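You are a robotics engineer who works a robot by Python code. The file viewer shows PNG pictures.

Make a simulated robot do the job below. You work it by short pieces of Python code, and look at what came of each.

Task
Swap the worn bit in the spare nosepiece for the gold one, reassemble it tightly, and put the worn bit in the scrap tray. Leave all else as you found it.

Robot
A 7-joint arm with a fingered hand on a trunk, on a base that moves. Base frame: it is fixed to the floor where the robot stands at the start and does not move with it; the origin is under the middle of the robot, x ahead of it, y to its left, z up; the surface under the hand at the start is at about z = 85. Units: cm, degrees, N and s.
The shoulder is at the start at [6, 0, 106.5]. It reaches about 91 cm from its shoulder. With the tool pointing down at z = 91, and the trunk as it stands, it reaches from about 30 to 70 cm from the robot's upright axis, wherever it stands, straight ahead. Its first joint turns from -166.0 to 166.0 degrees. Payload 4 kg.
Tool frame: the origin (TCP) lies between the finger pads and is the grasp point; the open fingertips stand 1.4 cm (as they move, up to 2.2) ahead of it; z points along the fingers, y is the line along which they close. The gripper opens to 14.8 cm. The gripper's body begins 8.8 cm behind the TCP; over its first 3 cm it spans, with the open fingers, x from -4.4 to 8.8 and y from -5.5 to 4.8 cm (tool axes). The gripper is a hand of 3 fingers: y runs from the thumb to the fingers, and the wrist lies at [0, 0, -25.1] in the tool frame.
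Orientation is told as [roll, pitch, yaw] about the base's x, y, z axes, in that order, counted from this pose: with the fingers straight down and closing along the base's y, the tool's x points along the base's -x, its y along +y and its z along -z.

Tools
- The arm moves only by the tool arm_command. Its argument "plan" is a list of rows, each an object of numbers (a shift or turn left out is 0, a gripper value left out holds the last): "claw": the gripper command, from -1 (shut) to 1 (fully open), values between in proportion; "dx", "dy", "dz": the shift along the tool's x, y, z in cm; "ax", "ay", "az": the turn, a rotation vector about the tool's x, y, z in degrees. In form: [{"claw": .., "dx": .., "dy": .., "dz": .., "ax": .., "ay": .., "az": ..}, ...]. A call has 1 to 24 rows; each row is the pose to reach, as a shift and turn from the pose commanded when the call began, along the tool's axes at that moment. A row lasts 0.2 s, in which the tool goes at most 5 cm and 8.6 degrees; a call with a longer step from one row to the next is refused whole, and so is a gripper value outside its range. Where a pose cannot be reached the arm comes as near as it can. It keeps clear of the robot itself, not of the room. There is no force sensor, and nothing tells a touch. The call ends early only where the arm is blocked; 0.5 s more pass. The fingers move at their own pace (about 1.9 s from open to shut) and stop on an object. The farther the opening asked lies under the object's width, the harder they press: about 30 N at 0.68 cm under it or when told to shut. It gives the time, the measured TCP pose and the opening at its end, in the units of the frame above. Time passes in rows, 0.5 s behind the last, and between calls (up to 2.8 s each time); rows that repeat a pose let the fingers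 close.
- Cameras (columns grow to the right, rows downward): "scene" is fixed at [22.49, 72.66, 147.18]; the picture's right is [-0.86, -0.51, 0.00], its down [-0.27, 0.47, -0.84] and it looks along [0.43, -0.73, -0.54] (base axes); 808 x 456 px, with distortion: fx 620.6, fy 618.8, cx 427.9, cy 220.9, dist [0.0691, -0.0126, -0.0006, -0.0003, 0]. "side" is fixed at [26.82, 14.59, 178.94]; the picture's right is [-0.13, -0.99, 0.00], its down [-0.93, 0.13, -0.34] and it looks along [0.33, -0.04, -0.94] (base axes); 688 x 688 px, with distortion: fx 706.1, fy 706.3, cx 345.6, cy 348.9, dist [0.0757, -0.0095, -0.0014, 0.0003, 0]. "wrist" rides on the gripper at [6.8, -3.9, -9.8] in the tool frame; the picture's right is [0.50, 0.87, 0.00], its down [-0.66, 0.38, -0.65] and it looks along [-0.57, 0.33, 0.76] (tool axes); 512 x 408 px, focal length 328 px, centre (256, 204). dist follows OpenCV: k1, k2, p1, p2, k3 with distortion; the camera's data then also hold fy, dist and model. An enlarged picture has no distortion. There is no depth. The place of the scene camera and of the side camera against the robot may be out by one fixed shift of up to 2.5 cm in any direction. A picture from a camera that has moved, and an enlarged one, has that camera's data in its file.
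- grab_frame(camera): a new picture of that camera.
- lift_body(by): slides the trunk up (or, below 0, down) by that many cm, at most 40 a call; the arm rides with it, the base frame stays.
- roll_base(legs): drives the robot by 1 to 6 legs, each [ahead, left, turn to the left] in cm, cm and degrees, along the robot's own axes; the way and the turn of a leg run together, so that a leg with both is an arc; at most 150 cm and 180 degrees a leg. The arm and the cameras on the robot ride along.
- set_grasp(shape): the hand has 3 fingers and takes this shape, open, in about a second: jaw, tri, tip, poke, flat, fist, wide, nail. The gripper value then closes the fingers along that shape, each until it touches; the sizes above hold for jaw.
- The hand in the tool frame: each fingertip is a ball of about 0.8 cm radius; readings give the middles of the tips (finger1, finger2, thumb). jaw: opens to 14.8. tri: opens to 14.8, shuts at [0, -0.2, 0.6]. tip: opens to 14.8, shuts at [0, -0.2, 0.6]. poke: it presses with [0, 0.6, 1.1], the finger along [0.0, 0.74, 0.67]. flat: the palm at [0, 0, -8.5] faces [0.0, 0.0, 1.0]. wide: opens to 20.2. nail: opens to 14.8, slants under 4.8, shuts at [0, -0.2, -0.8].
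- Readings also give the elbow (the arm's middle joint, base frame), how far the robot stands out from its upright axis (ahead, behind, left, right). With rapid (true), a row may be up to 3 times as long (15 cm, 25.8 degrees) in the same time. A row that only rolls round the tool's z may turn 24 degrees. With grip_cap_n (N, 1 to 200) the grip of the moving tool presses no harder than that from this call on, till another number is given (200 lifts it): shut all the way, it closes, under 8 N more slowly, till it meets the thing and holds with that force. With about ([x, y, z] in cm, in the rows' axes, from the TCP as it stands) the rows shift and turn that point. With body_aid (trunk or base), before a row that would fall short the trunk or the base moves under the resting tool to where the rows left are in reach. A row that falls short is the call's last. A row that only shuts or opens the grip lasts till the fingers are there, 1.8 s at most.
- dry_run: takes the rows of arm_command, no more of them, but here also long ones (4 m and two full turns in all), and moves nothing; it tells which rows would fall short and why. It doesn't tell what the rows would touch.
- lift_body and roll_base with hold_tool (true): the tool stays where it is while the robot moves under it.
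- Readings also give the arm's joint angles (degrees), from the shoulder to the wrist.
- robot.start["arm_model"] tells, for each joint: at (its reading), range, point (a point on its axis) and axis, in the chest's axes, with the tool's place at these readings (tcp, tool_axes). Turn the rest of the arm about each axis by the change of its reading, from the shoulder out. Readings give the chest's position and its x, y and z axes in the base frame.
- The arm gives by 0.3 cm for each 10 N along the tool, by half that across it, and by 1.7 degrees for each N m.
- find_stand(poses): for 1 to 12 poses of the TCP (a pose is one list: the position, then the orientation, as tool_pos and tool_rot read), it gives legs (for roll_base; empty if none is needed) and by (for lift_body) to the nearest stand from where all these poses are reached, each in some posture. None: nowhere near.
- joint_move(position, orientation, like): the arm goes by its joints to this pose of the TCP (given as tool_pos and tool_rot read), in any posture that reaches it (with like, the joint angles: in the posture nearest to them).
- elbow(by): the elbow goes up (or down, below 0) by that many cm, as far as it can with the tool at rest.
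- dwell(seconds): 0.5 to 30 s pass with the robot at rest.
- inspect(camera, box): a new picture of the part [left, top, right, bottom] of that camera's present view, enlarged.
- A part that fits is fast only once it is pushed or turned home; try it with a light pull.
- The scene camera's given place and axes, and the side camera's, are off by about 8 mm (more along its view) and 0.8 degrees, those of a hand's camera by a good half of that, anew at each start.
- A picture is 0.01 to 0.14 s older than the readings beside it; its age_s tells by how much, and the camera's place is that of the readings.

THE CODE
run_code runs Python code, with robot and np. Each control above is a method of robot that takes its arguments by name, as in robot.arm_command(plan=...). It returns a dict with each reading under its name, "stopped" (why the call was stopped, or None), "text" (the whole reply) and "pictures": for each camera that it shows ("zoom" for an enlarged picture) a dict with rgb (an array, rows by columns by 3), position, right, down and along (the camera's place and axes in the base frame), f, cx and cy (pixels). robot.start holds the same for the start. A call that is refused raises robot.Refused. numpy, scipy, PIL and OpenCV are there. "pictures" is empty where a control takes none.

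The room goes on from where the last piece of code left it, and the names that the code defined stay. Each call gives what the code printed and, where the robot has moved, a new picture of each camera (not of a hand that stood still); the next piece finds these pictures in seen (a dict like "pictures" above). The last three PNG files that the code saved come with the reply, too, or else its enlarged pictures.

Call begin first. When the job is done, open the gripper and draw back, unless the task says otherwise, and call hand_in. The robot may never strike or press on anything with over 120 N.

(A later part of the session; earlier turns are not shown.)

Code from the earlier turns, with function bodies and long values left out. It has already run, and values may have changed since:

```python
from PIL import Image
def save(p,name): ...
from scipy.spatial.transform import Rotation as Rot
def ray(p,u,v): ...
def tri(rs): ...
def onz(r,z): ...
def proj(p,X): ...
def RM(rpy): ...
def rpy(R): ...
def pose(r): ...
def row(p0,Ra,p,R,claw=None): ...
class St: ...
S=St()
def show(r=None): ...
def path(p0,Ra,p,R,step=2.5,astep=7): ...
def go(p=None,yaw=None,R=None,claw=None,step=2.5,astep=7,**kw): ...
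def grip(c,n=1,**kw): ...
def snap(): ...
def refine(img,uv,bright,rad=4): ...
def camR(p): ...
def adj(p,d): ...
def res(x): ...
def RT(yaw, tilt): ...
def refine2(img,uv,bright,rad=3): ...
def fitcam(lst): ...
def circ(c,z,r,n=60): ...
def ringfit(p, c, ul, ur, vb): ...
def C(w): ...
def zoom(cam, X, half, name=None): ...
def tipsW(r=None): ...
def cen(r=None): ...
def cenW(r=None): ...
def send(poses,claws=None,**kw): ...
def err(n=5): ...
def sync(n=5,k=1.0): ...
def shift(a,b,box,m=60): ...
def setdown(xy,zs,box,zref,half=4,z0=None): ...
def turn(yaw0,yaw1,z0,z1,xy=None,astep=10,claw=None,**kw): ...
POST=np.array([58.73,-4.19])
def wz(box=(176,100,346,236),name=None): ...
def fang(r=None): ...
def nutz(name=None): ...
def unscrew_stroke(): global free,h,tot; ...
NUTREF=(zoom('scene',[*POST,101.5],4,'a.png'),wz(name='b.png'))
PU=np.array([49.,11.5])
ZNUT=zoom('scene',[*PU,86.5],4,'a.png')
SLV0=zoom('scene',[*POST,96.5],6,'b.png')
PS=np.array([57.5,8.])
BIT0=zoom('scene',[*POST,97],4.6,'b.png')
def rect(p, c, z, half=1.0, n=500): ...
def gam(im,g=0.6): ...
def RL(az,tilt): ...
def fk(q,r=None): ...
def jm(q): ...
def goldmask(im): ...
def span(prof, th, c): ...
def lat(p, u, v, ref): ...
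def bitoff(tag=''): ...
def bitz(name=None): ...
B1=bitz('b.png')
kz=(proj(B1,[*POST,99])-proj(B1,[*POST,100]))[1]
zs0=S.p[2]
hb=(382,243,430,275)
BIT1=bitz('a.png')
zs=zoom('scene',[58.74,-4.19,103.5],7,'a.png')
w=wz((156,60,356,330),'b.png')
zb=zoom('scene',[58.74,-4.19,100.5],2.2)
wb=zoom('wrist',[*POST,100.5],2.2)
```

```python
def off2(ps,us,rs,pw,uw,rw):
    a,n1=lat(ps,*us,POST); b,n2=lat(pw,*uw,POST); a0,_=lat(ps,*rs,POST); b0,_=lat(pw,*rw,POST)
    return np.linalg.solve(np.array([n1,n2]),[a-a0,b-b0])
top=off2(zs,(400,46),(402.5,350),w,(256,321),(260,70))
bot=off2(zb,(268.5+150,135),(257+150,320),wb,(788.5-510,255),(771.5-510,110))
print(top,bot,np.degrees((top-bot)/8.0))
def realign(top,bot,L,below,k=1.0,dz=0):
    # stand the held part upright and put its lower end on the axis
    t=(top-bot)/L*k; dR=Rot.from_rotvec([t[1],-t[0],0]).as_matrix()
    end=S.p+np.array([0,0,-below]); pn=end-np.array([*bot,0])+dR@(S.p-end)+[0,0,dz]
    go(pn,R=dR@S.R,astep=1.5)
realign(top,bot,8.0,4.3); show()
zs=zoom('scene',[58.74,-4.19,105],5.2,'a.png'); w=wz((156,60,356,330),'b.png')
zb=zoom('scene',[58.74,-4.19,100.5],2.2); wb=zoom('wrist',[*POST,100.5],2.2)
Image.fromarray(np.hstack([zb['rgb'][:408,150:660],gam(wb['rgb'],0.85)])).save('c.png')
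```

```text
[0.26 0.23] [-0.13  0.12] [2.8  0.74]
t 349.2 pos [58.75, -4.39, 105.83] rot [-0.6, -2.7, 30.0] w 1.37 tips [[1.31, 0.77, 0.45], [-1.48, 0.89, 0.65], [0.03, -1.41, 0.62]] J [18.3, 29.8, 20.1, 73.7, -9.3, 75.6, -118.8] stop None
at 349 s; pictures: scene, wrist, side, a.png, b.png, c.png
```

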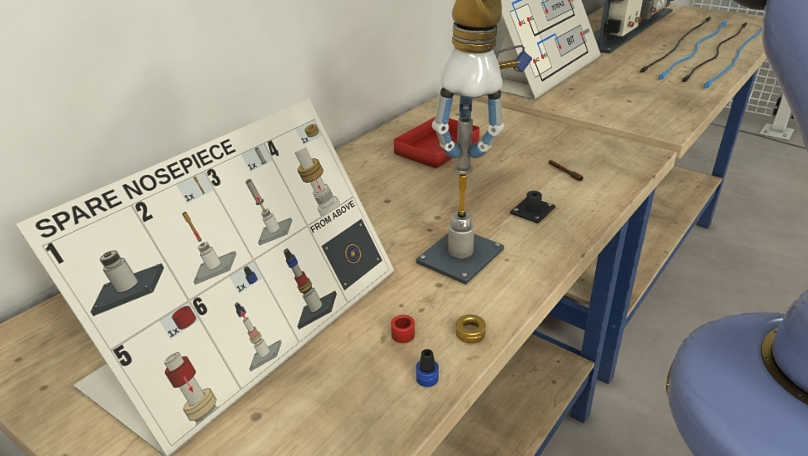

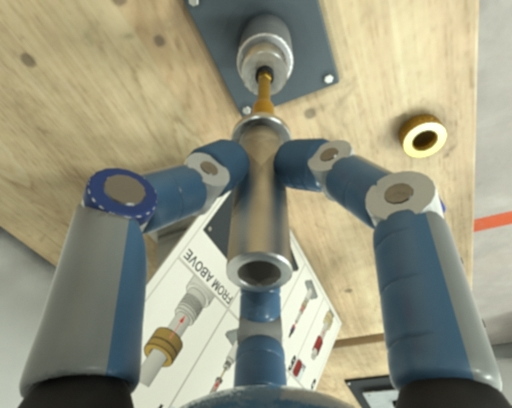

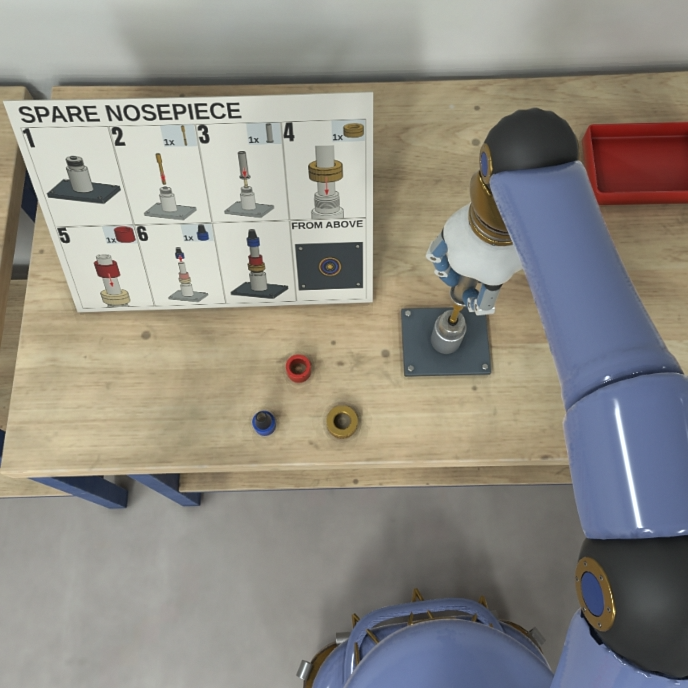

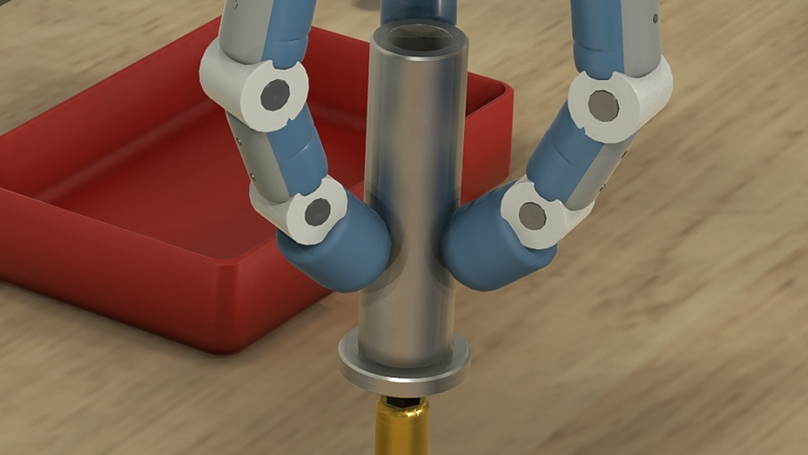

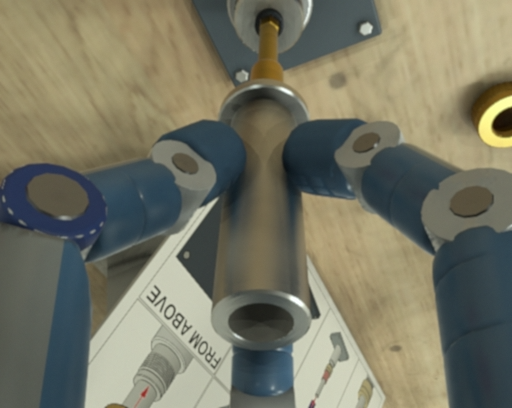

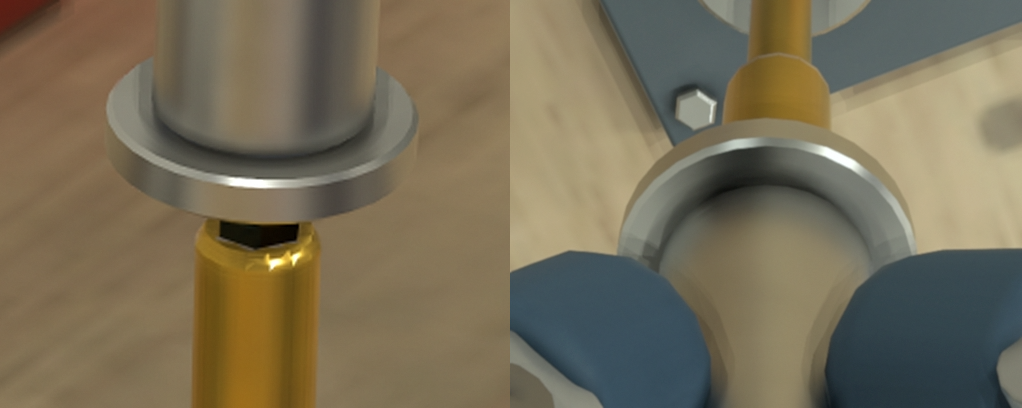

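```python
top=off2(zs,(419.5,40),(402.5,430),w,(262,319),(267.5,70))
bot=off2(zb,(262.5+150,122),(257+150,320),wb,(767.5-510,250),(777.5-510,100))
print(top,bot,np.degrees((top-bot)/8.0))
realign(top,bot,8.0,4.3,k=0.6,dz=-0.45); show()
zs=zoom('scene',[58.74,-4.19,105],5.2,'a.png'); w=wz((156,60,356,330),'b.png')
zb=zoom('scene',[58.74,-4.19,100.5],2.2); wb=zoom('wrist',[*POST,100.5],2.2)
Image.fromarray(np.hstack([zb['rgb'][:408,150:660],gam(wb['rgb'],0.85)])).save('c.png')
```

```text
[-0.11 -0.06] [ 0.03 -0.05] [-0.98 -0.08]
t 349.9 pos [58.54, -4.27, 105.21] rot [-0.5, -2.0, 30.2] w 1.37 tips [[1.31, 0.77, 0.45], [-1.48, 0.89, 0.65], [0.03, -1.41, 0.62]] J [17.9, 30.3, 20.0, 74.0, -9.6, 75.4, -118.5] stop None
at 350 s; pictures: scene, wrist, side, a.png, b.png, c.png
```

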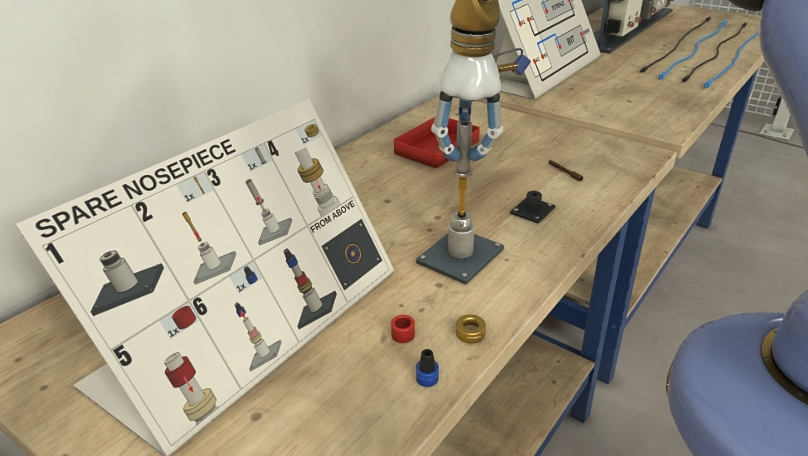

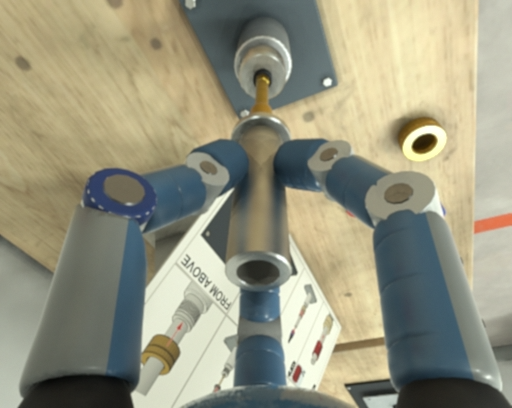

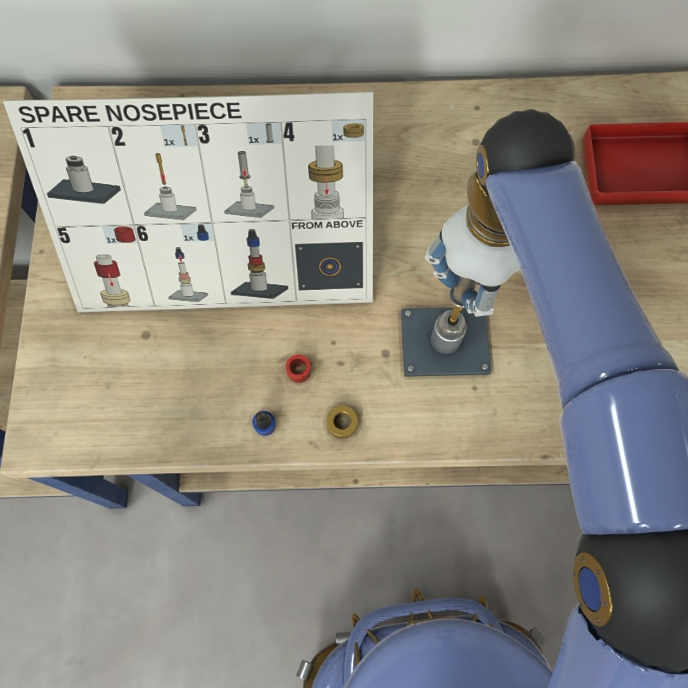

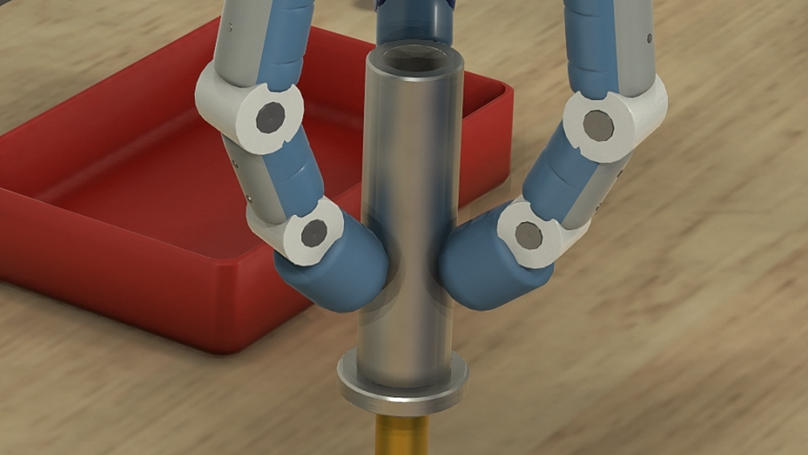

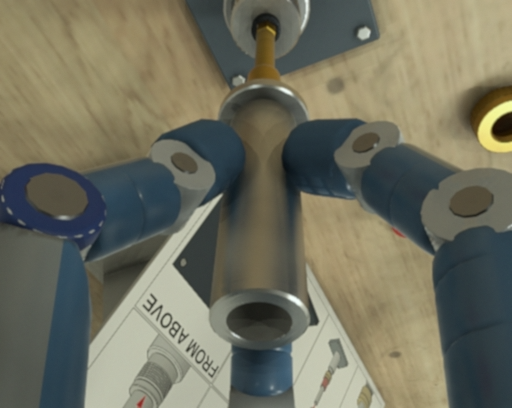

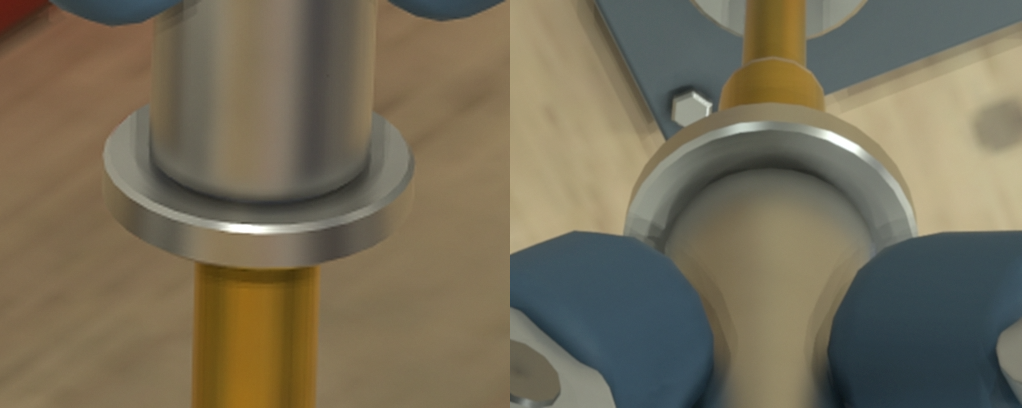

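```python
def descend(zs_,X,half,feat,size,m=40,tol=0.25,step=0.25,name='a.png'):
    # lower the hand; follow a feature that lies feat cm under the TCP
    z0=zoom('scene',X,half); tot=0; h0=S.p[2]; prev=z0; pz=S.p[2]; xy=S.p[:2].copy()
    for z in zs_:
        u,v=proj(prev,[*POST,pz-feat]).astype(int); box=(u-size[0],v-size[1],u+size[0],v+size[2])
        k=(proj(prev,[*POST,pz-feat-1])-proj(prev,[*POST,pz-feat]))[1]
        go((*xy,z),step=step); z1=zoom('scene',X,half); s=shift(prev,z1,box,m=m); tot+=s[1]/k
        print('z %.2f'%z,S.r['tool_pos'],s,'cmd %.2f seen %.2f'%(h0-z,tot)); prev=z1; pz=h0-tot
        if h0-z-tot>tol: print('held up'); break
    save(z1,name); return h0-tot
descend((104.9,104.6,104.3,103.8,103,102),[58.74,-4.19,99],5,4.1,(70,5,50),m=60)
```

```text
z 104.90 [58.57, -4.41, 105.01] [ 0.91 15.68  0.97] cmd 0.34 seen 0.39
z 104.60 [58.53, -4.29, 104.63] [-1.66 16.4   0.97] cmd 0.64 seen 0.79
z 104.30 [58.52, -4.32, 104.34] [1.18 7.17 0.99] cmd 0.94 seen 0.97
z 103.80 [58.62, -4.38, 103.94] [-3.47 19.21  0.98] cmd 1.44 seen 1.45
z 103.00 [58.7, -4.3, 103.01] [-0.3  32.88  0.95] cmd 2.24 seen 2.28
z 102.00 [58.62, -4.23, 102.11] [-1.33 39.09  0.99] cmd 3.24 seen 3.27
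at 356 s; pictures: scene, wrist, side, a.png
```

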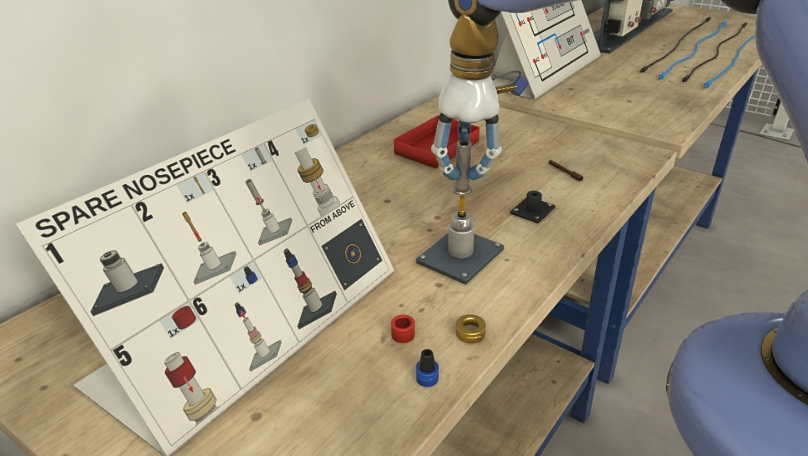

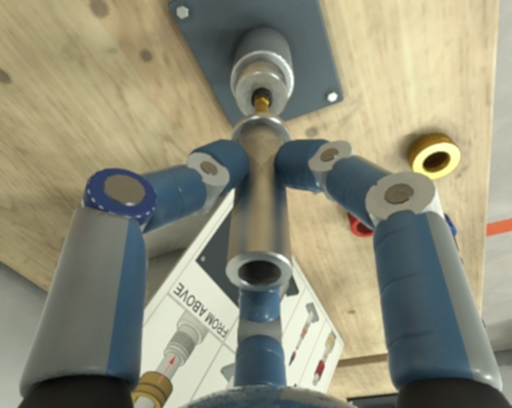

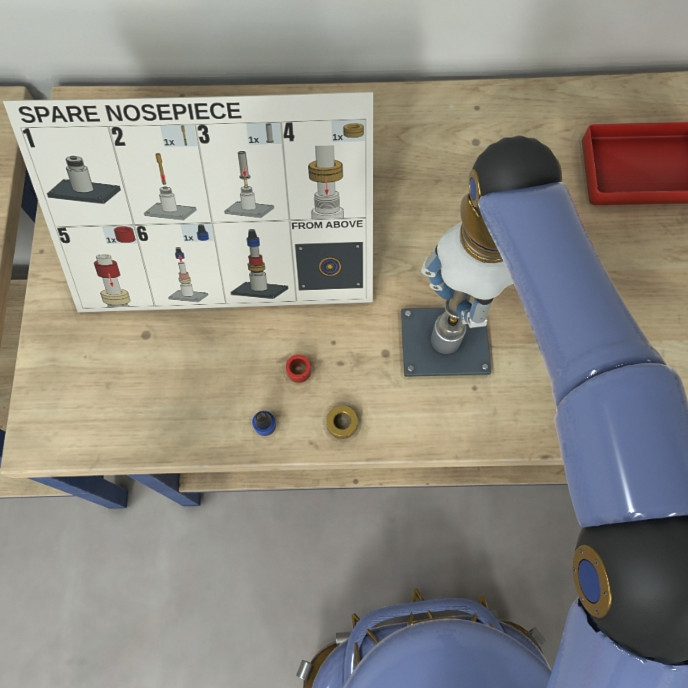

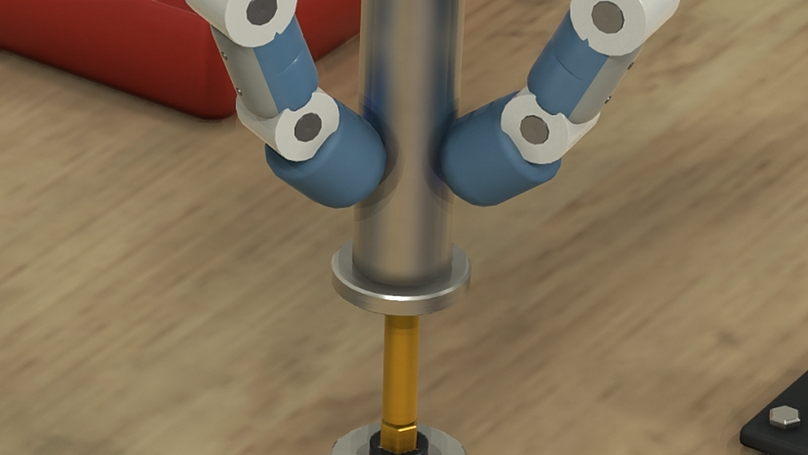

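```python
descend((101,100,99,98.1),[58.74,-4.19,96.5],5,4.1,(70,5,50),m=60,step=0.35)
zb=zoom('scene',[58.74,-4.19,93.3],2.4); wb=zoom('wrist',[*POST,93.3],2.6)
Image.fromarray(np.hstack([zb['rgb'][:408,150:660],gam(wb['rgb'],0.85)])).save('c.png')
```

```text
z 101.00 [58.68, -4.38, 100.94] [ 0.17 41.15  0.98] cmd 1.00 seen 1.04
z 100.00 [58.55, -4.46, 100.08] [ 0.05 40.1   0.98] cmd 2.00 seen 2.06
z 99.00 [58.55, -4.44, 99.23] [-0.19 34.2   0.95] cmd 3.00 seen 2.94
z 98.10 [58.39, -4.48, 98.05] [ 1.71 42.83  0.82] cmd 3.90 seen 4.05
at 360 s; pictures: scene, wrist, side, a.png, c.png
```

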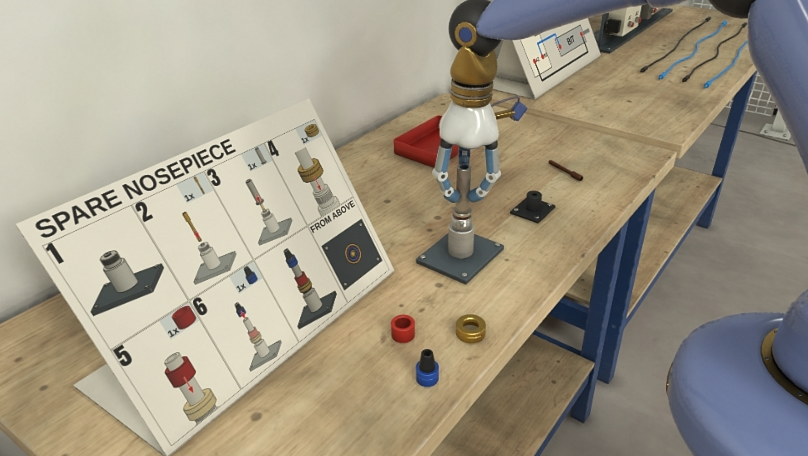

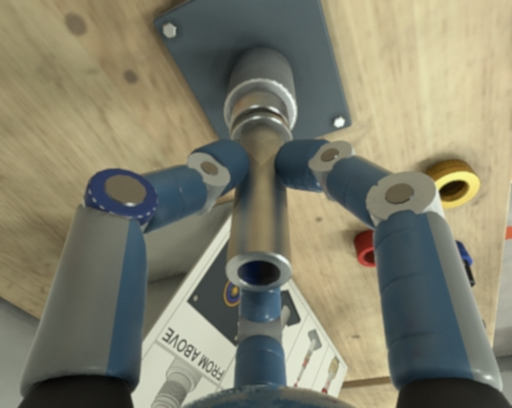

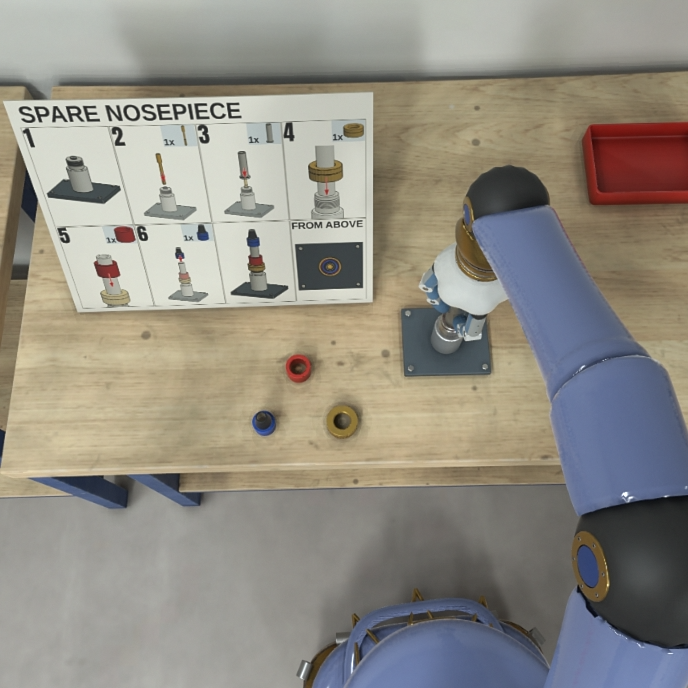

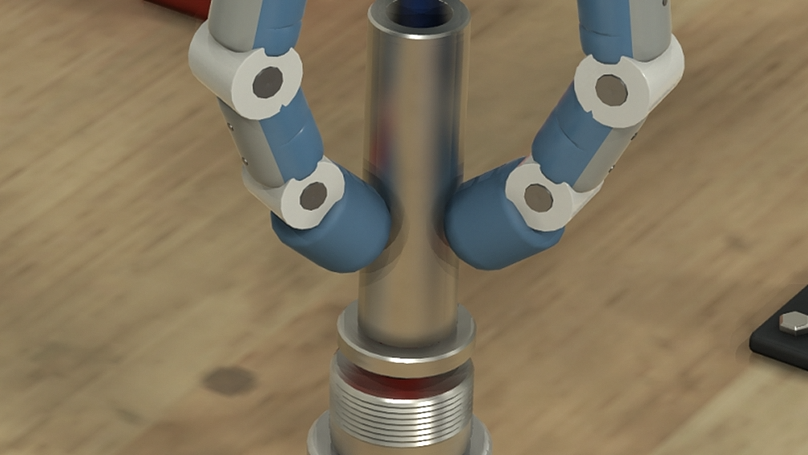

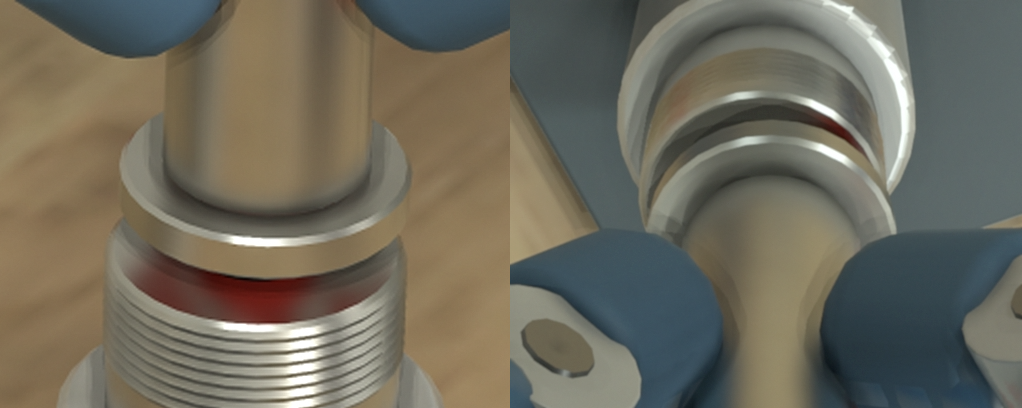

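```python
go(S.p+[0.09,0.03,-0.1]); show()
zb=zoom('scene',[58.74,-4.19,93.3],2.4); wb=zoom('wrist',[*POST,93.3],2.6)
Image.fromarray(np.hstack([zb['rgb'][:408,150:660],gam(wb['rgb'],0.85)])).save('b.png')
zt=descend((97.8,97.6,97.4,97.25,97.1),[58.74,-4.19,96.5],5,4.1,(60,5,36),m=30,step=0.2,tol=0.18)
zb=zoom('scene',[58.74,-4.19,93.3],2.4); wb=zoom('wrist',[*POST,93.3],2.6)
Image.fromarray(np.hstack([zb['rgb'][:408,150:660],gam(wb['rgb'],0.85)])).save('c.png')
```

```text
t 361.2 pos [58.64, -4.34, 97.97] rot [-0.6, -2.1, 30.1] w 1.37 tips [[1.34, 0.75, 0.5], [-1.38, 0.9, 0.62], [0.03, -1.41, 0.62]] J [18.0, 33.2, 19.3, 82.3, -10.9, 64.3, -117.4] stop None
z 97.80 [58.65, -4.43, 97.75] [-1.62  5.81  0.99] cmd 0.20 seen 0.15
z 97.60 [58.67, -4.41, 97.6] [1.03 5.68 0.98] cmd 0.40 seen 0.30
z 97.40 [58.75, -4.36, 97.4] [-0.03  7.97  0.98] cmd 0.60 seen 0.51
z 97.25 [58.72, -4.39, 97.36] [1.69 0.27 0.98] cmd 0.75 seen 0.52
held up
at 364 s; pictures: scene, wrist, side, b.png, a.png, c.png
```

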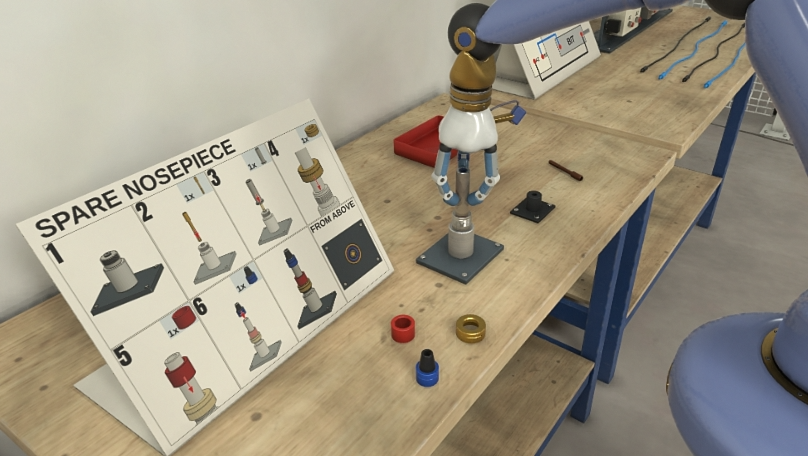

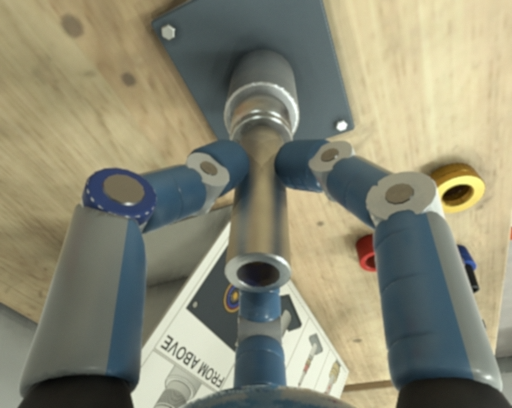

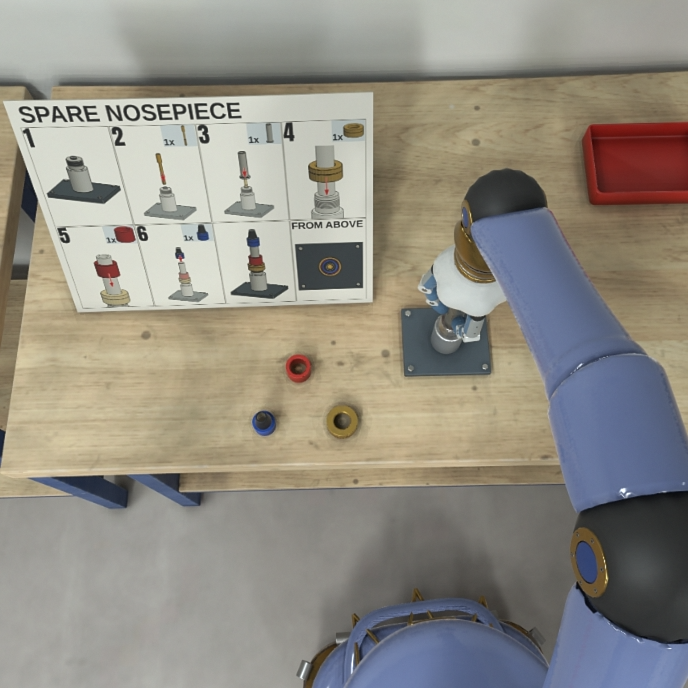

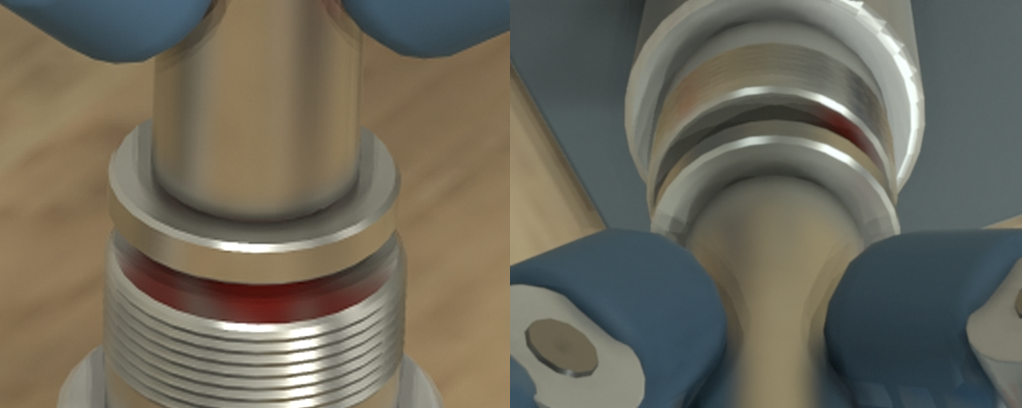

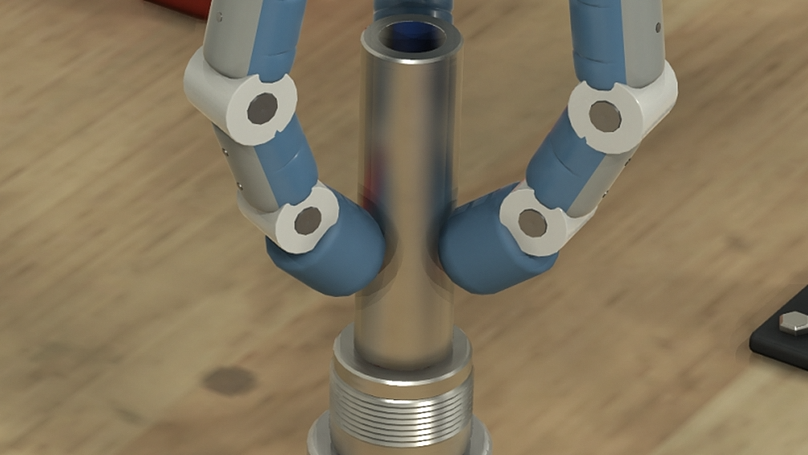

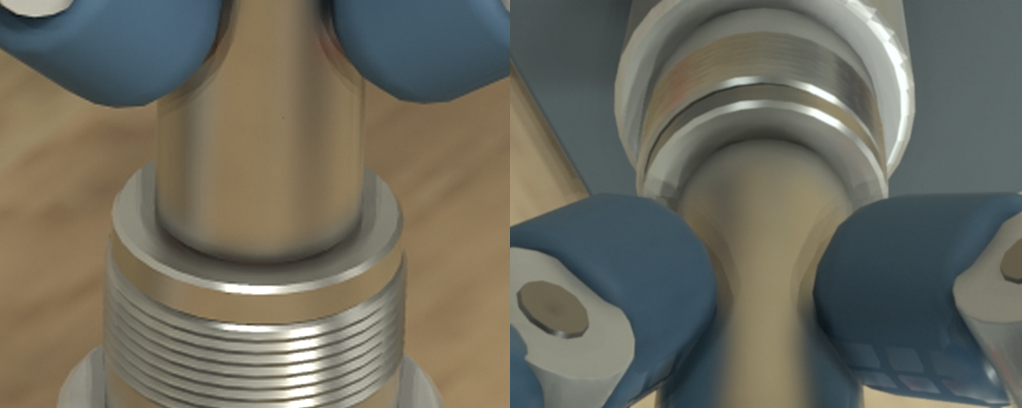

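```python
go((*S.p[:2],97.35)); grip(C(2.7),2); grip(C(4.4),2); go((*POST,105),yaw=30,step=1)
z1=zoom('scene',[58.73,-4.19,96.5],6,'a.png'); print('sleeve vs before',shift(SLV0,z1,(362,42,456,95)),shift(SLV0,z1,(345,330,460,372)))
go((53,6,105),claw=C(6)); go((*PU,97)); go((*PU,89),step=2); go((*PU,86.45),step=0.6); show()
z1=zoom('scene',[*PU,86.5],4,'b.png'); print(shift(ZNUT,z1,(330,170,480,350)),shift(ZNUT,z1,(110,290,200,380)),shift(ZNUT,z1,(630,290,720,380)))
wz(name='c.png')
```

```text
sleeve vs before [ 0.68 -0.09  0.99] [ 0.3  -0.09  0.99]
t 374.9 pos [48.96, 11.42, 86.64] rot [-0.1, -0.1, 30.1] w 5.97 tips [[3.3, 1.96, 0.63], [-3.23, 1.85, 0.64], [0.03, -3.8, 0.59]] J [0.0, 32.1, 18.8, 108.1, -14.8, 42.1, -92.8] stop None
[ 0.01 -0.    1.  ] [29.48 -4.3   0.96] [-3.6  -7.03  0.98]
at 375 s; pictures: scene, wrist, side, a.png, b.png, c.png
```

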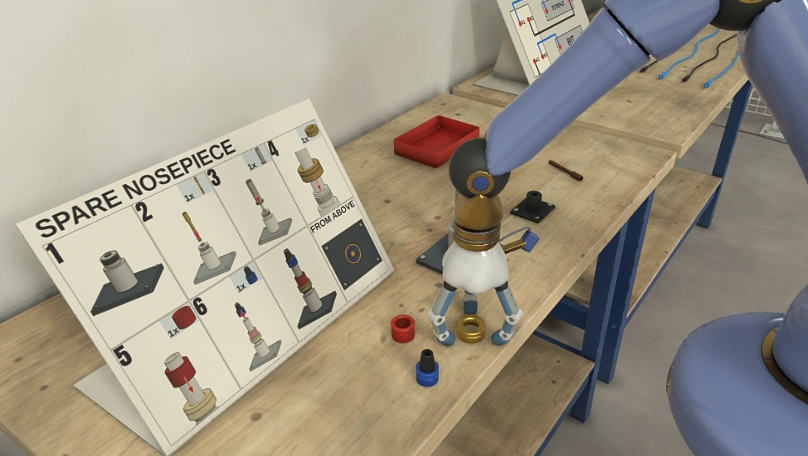

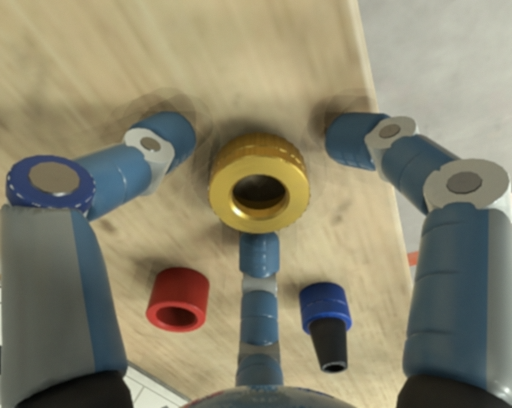

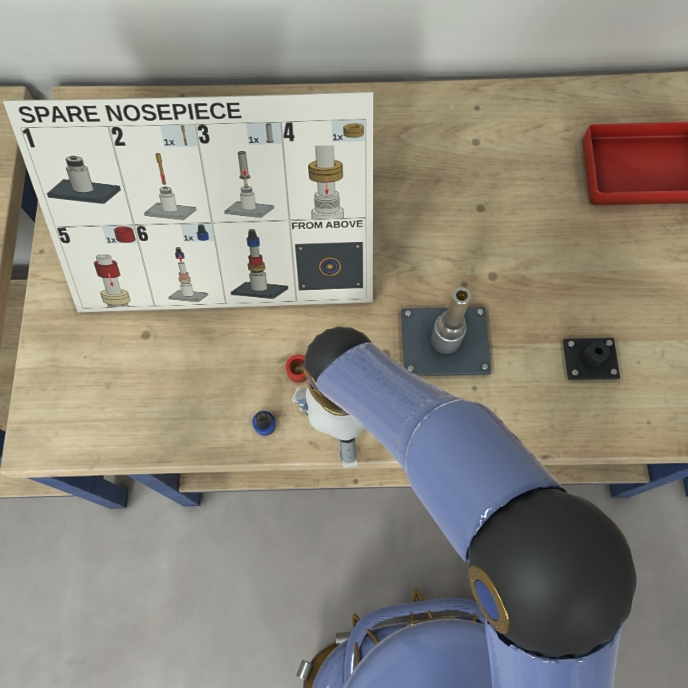

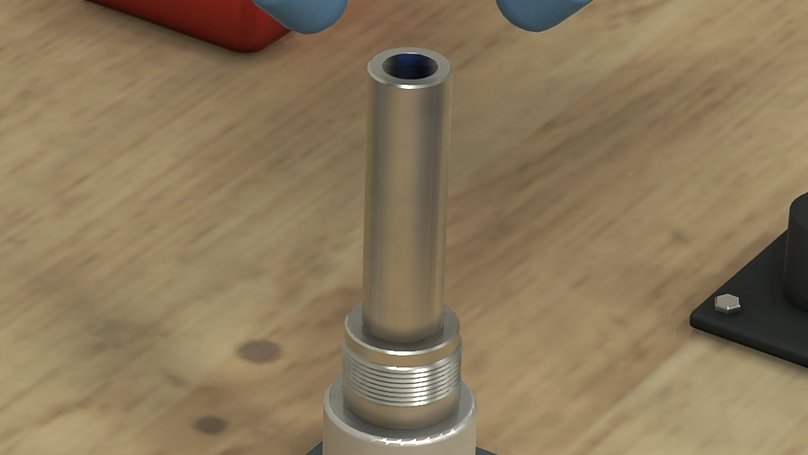

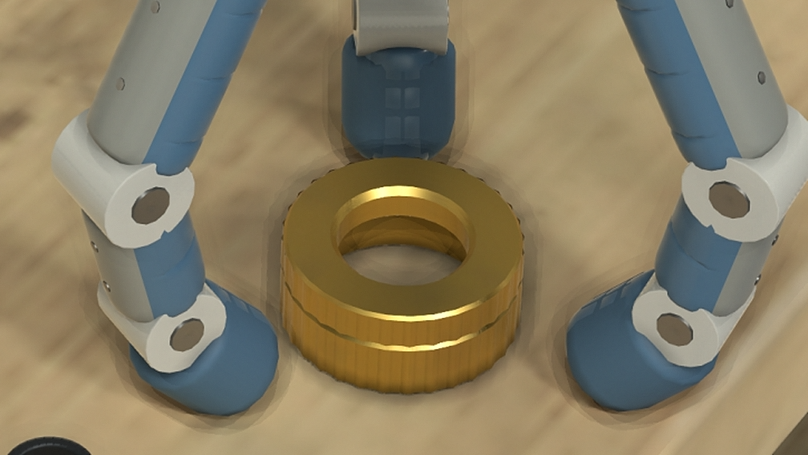

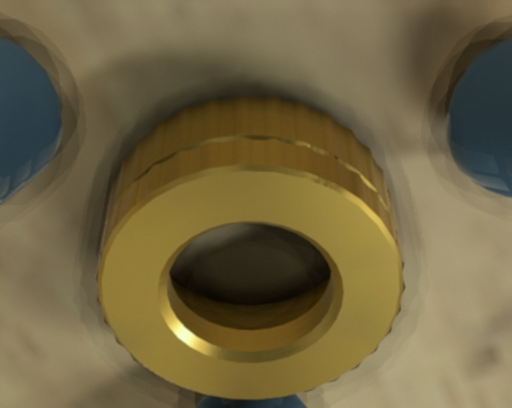

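```python
grip(C(4.8),1); r=grip(-1,3,grip_cap_n=5); r=grip(-1,2,grip_cap_n=15); show(); print(cen(),cenW())
go((*PU,88),step=0.4); go((*PU,104.5),step=2); go((*POST,105),step=2); go((*POST,103.3),step=0.5); show()
zs=zoom('scene',[58.73,-4.19,101.5],4,'a.png'); w=wz(name='b.png')
Image.fromarray(np.vstack([np.hstack([zs['rgb'][:408,150:660],w['rgb']]),np.hstack([NUTREF[0]['rgb'][:408,150:660],NUTREF[1]['rgb']])])).save('c.png')
```

```text
t 378.1 pos [48.82, 11.49, 86.41] rot [-0.2, 0.0, 30.1] w 3.59 tips [[2.26, 1.27, 0.63], [-2.13, 1.31, 0.52], [-0.09, -2.49, 0.56]] J [-0.1, 32.1, 18.8, 108.1, -14.9, 42.1, -92.7] stop None
(array([0.05, 0.03, 0.57]), np.float64(2.5287273791226497)) (array([48.76, 11.49, 85.84]), np.float64(3.4574547582452992))
t 385.1 pos [58.56, -4.29, 103.39] rot [-0.2, 0.1, 30.1] w 3.59 tips [[2.19, 1.32, 0.57], [-2.13, 1.31, 0.52], [-0.09, -2.49, 0.56]] J [16.0, 32.3, 18.0, 73.7, -9.9, 75.5, -118.2] stop None
at 385 s; pictures: scene, wrist, side, a.png, b.png, c.png
```

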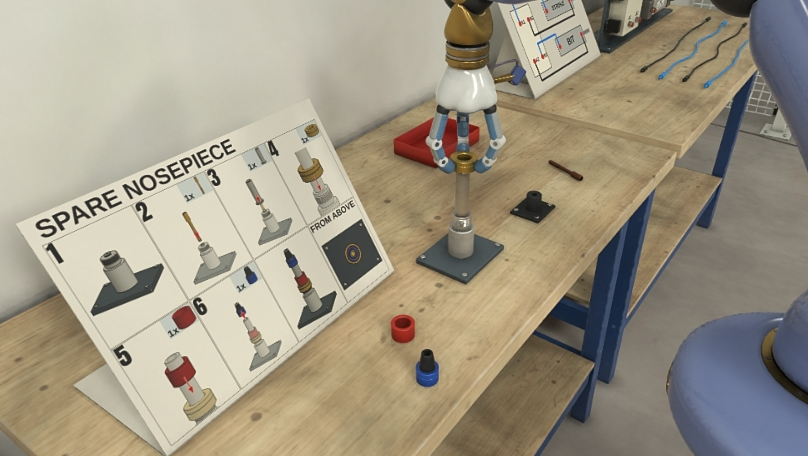

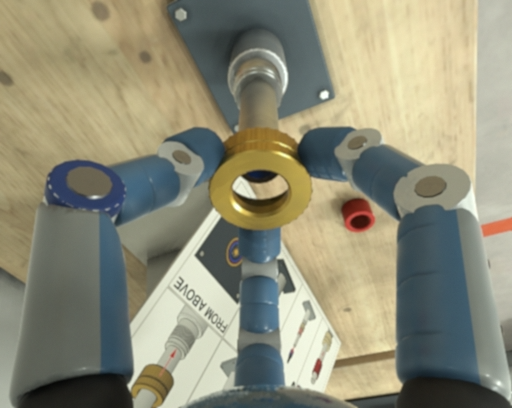

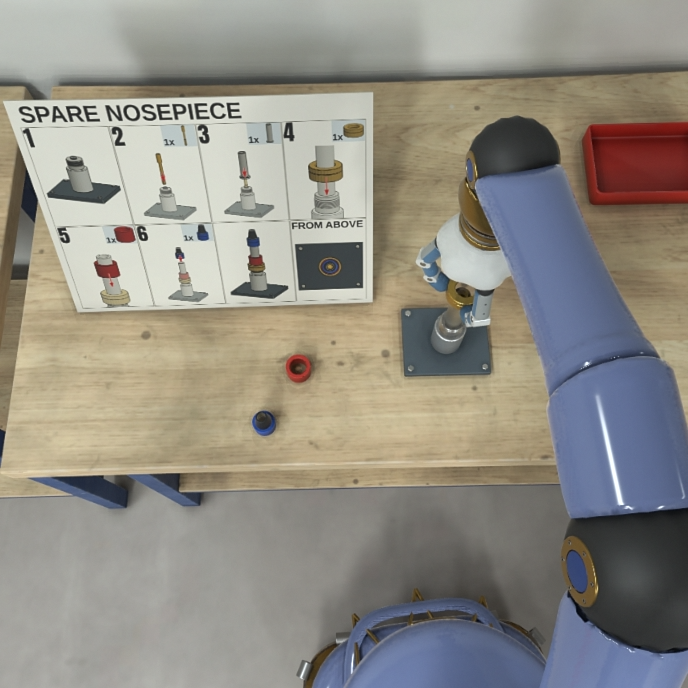

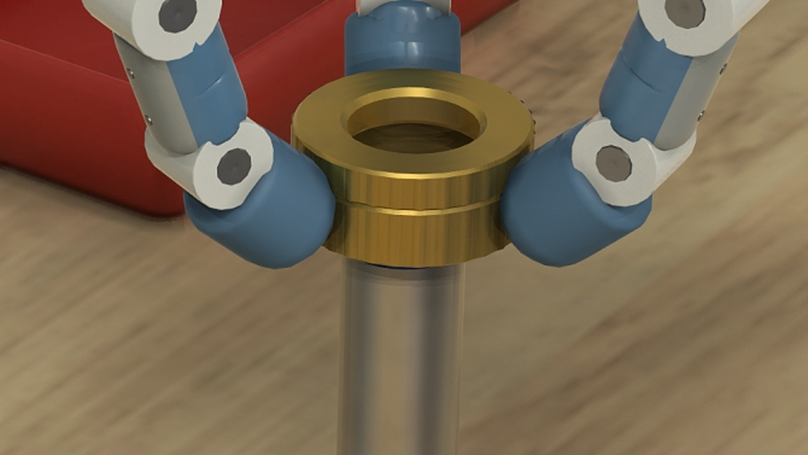

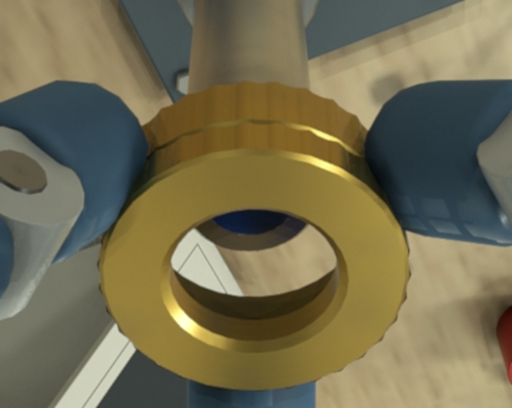

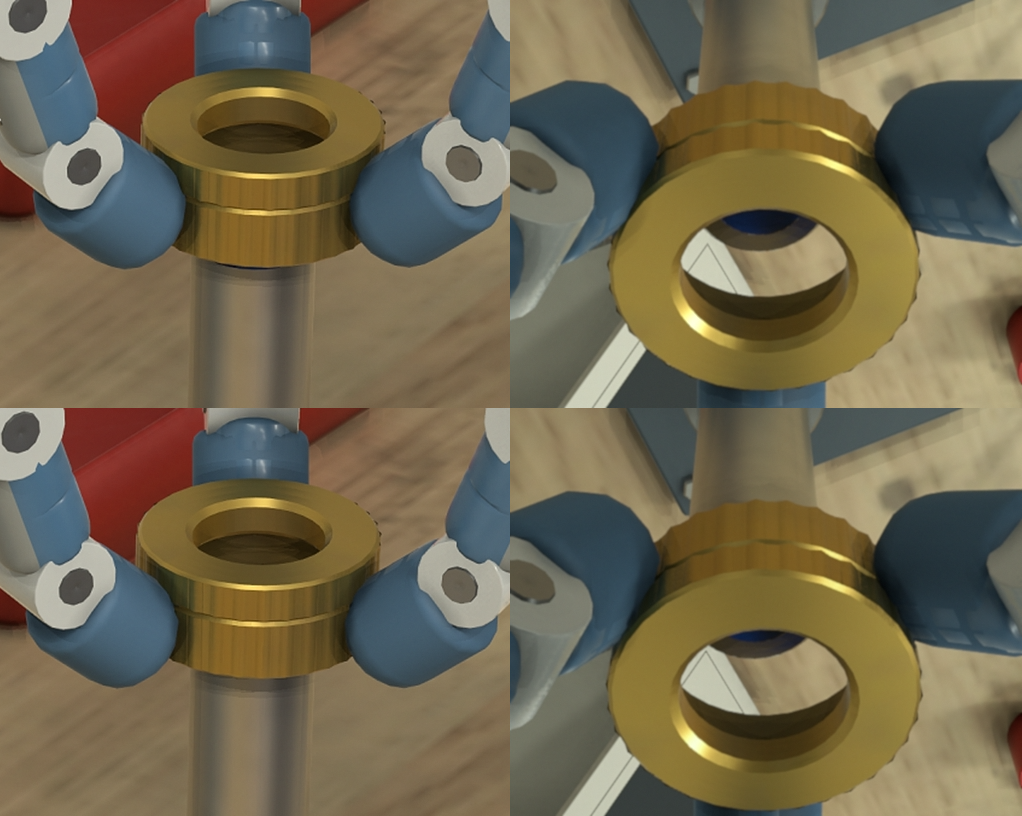

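```python
o=off2(zs,(413,125),(402.5,280),w,(255,270),(248.5,75)); print(o)
go(S.p+[-0.8*o[0],-0.8*o[1],-0.6],step=0.2); show()
zs=zoom('scene',[58.73,-4.19,101.5],3,'a.png'); w=wz(name='b.png')
```

```text
[-0.1  -0.02]
t 386.3 pos [58.59, -4.29, 102.79] rot [-0.2, 0.2, 30.1] w 3.59 tips [[2.19, 1.32, 0.57], [-2.13, 1.31, 0.52], [-0.09, -2.49, 0.56]] J [16.0, 32.6, 18.0, 74.3, -10.0, 74.6, -118.1] stop None
at 386 s; pictures: scene, wrist, side, a.png, b.png
```

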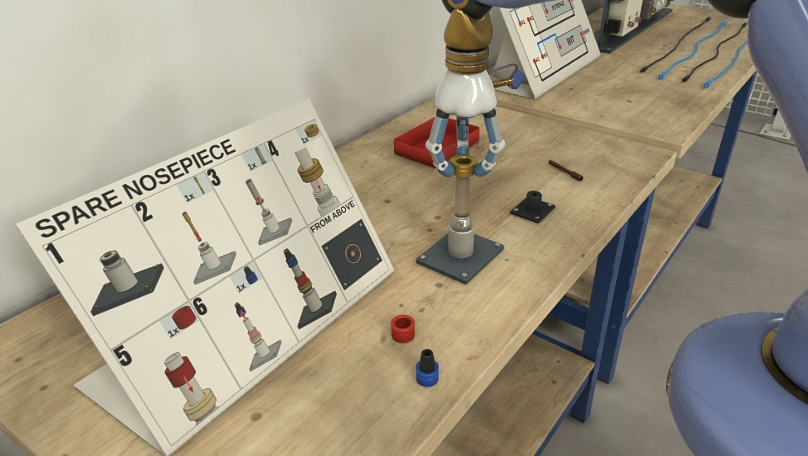

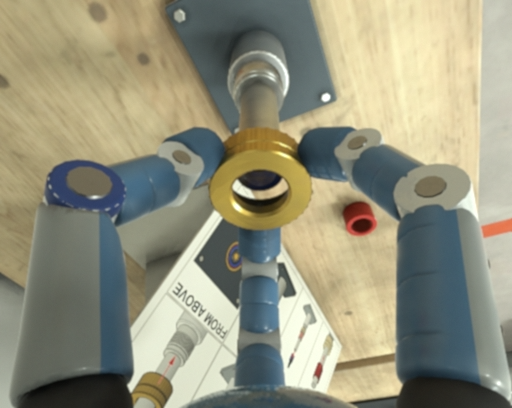

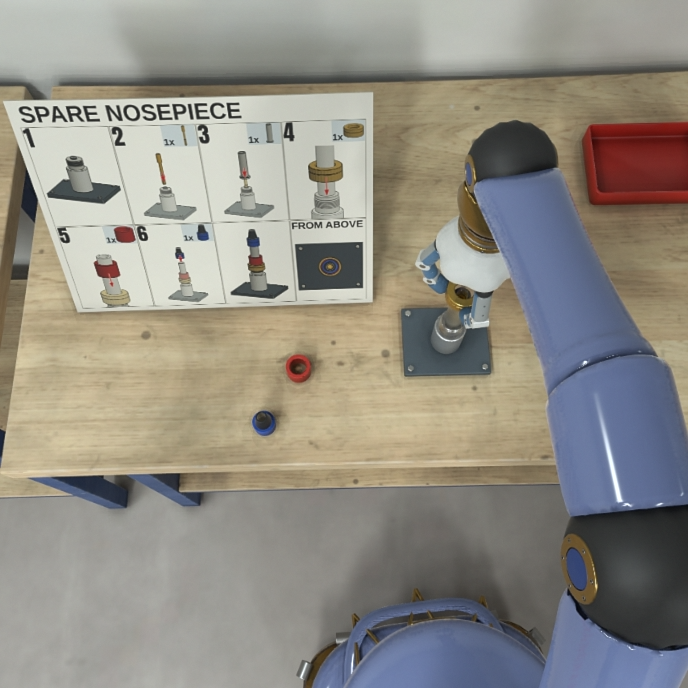

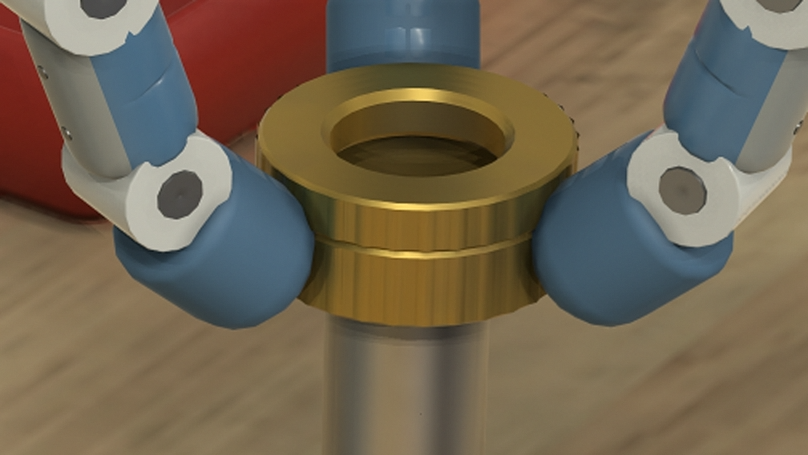

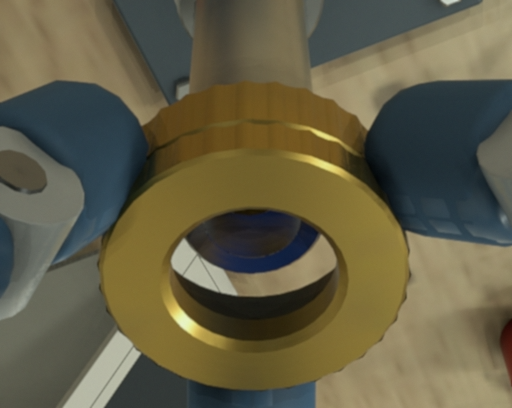

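```python
go(S.p+[0.05,0.03,-0.3],step=0.2); show()
zs=zoom('scene',[58.73,-4.19,101.5],3,'b.png'); w=wz(name='c.png')
zt=descend((102.1,101.8,101.5,101.2,100.8,100.2),[58.73,-4.19,100],4,0.0,(45,-35,85),m=40,step=0.2,tol=0.2)
```

```text
t 386.9 pos [58.72, -4.21, 102.63] rot [-0.2, 0.2, 30.1] w 3.59 tips [[2.19, 1.32, 0.57], [-2.13, 1.31, 0.52], [-0.09, -2.49, 0.56]] J [16.0, 32.7, 17.9, 74.7, -10.1, 74.2, -118.0] stop None
z 102.10 [58.76, -4.15, 102.21] [-2.61 15.63  0.96] cmd 0.30 seen 0.30
z 101.80 [58.91, -4.31, 101.8] [-5.56 18.04  0.99] cmd 0.60 seen 0.66
z 101.50 [58.8, -4.2, 101.53] [-0.58 14.8   0.98] cmd 0.90 seen 0.95
z 101.20 [58.84, -4.28, 101.26] [-0.83 17.01  0.99] cmd 1.20 seen 1.28
z 100.80 [58.92, -4.29, 100.89] [ 0.72 18.99  0.98] cmd 1.60 seen 1.65
z 100.20 [58.83, -4.38, 100.25] [ 2.09 33.06  0.98] cmd 2.20 seen 2.31
at 392 s; pictures: scene, wrist, side, b.png, c.png, a.png
```

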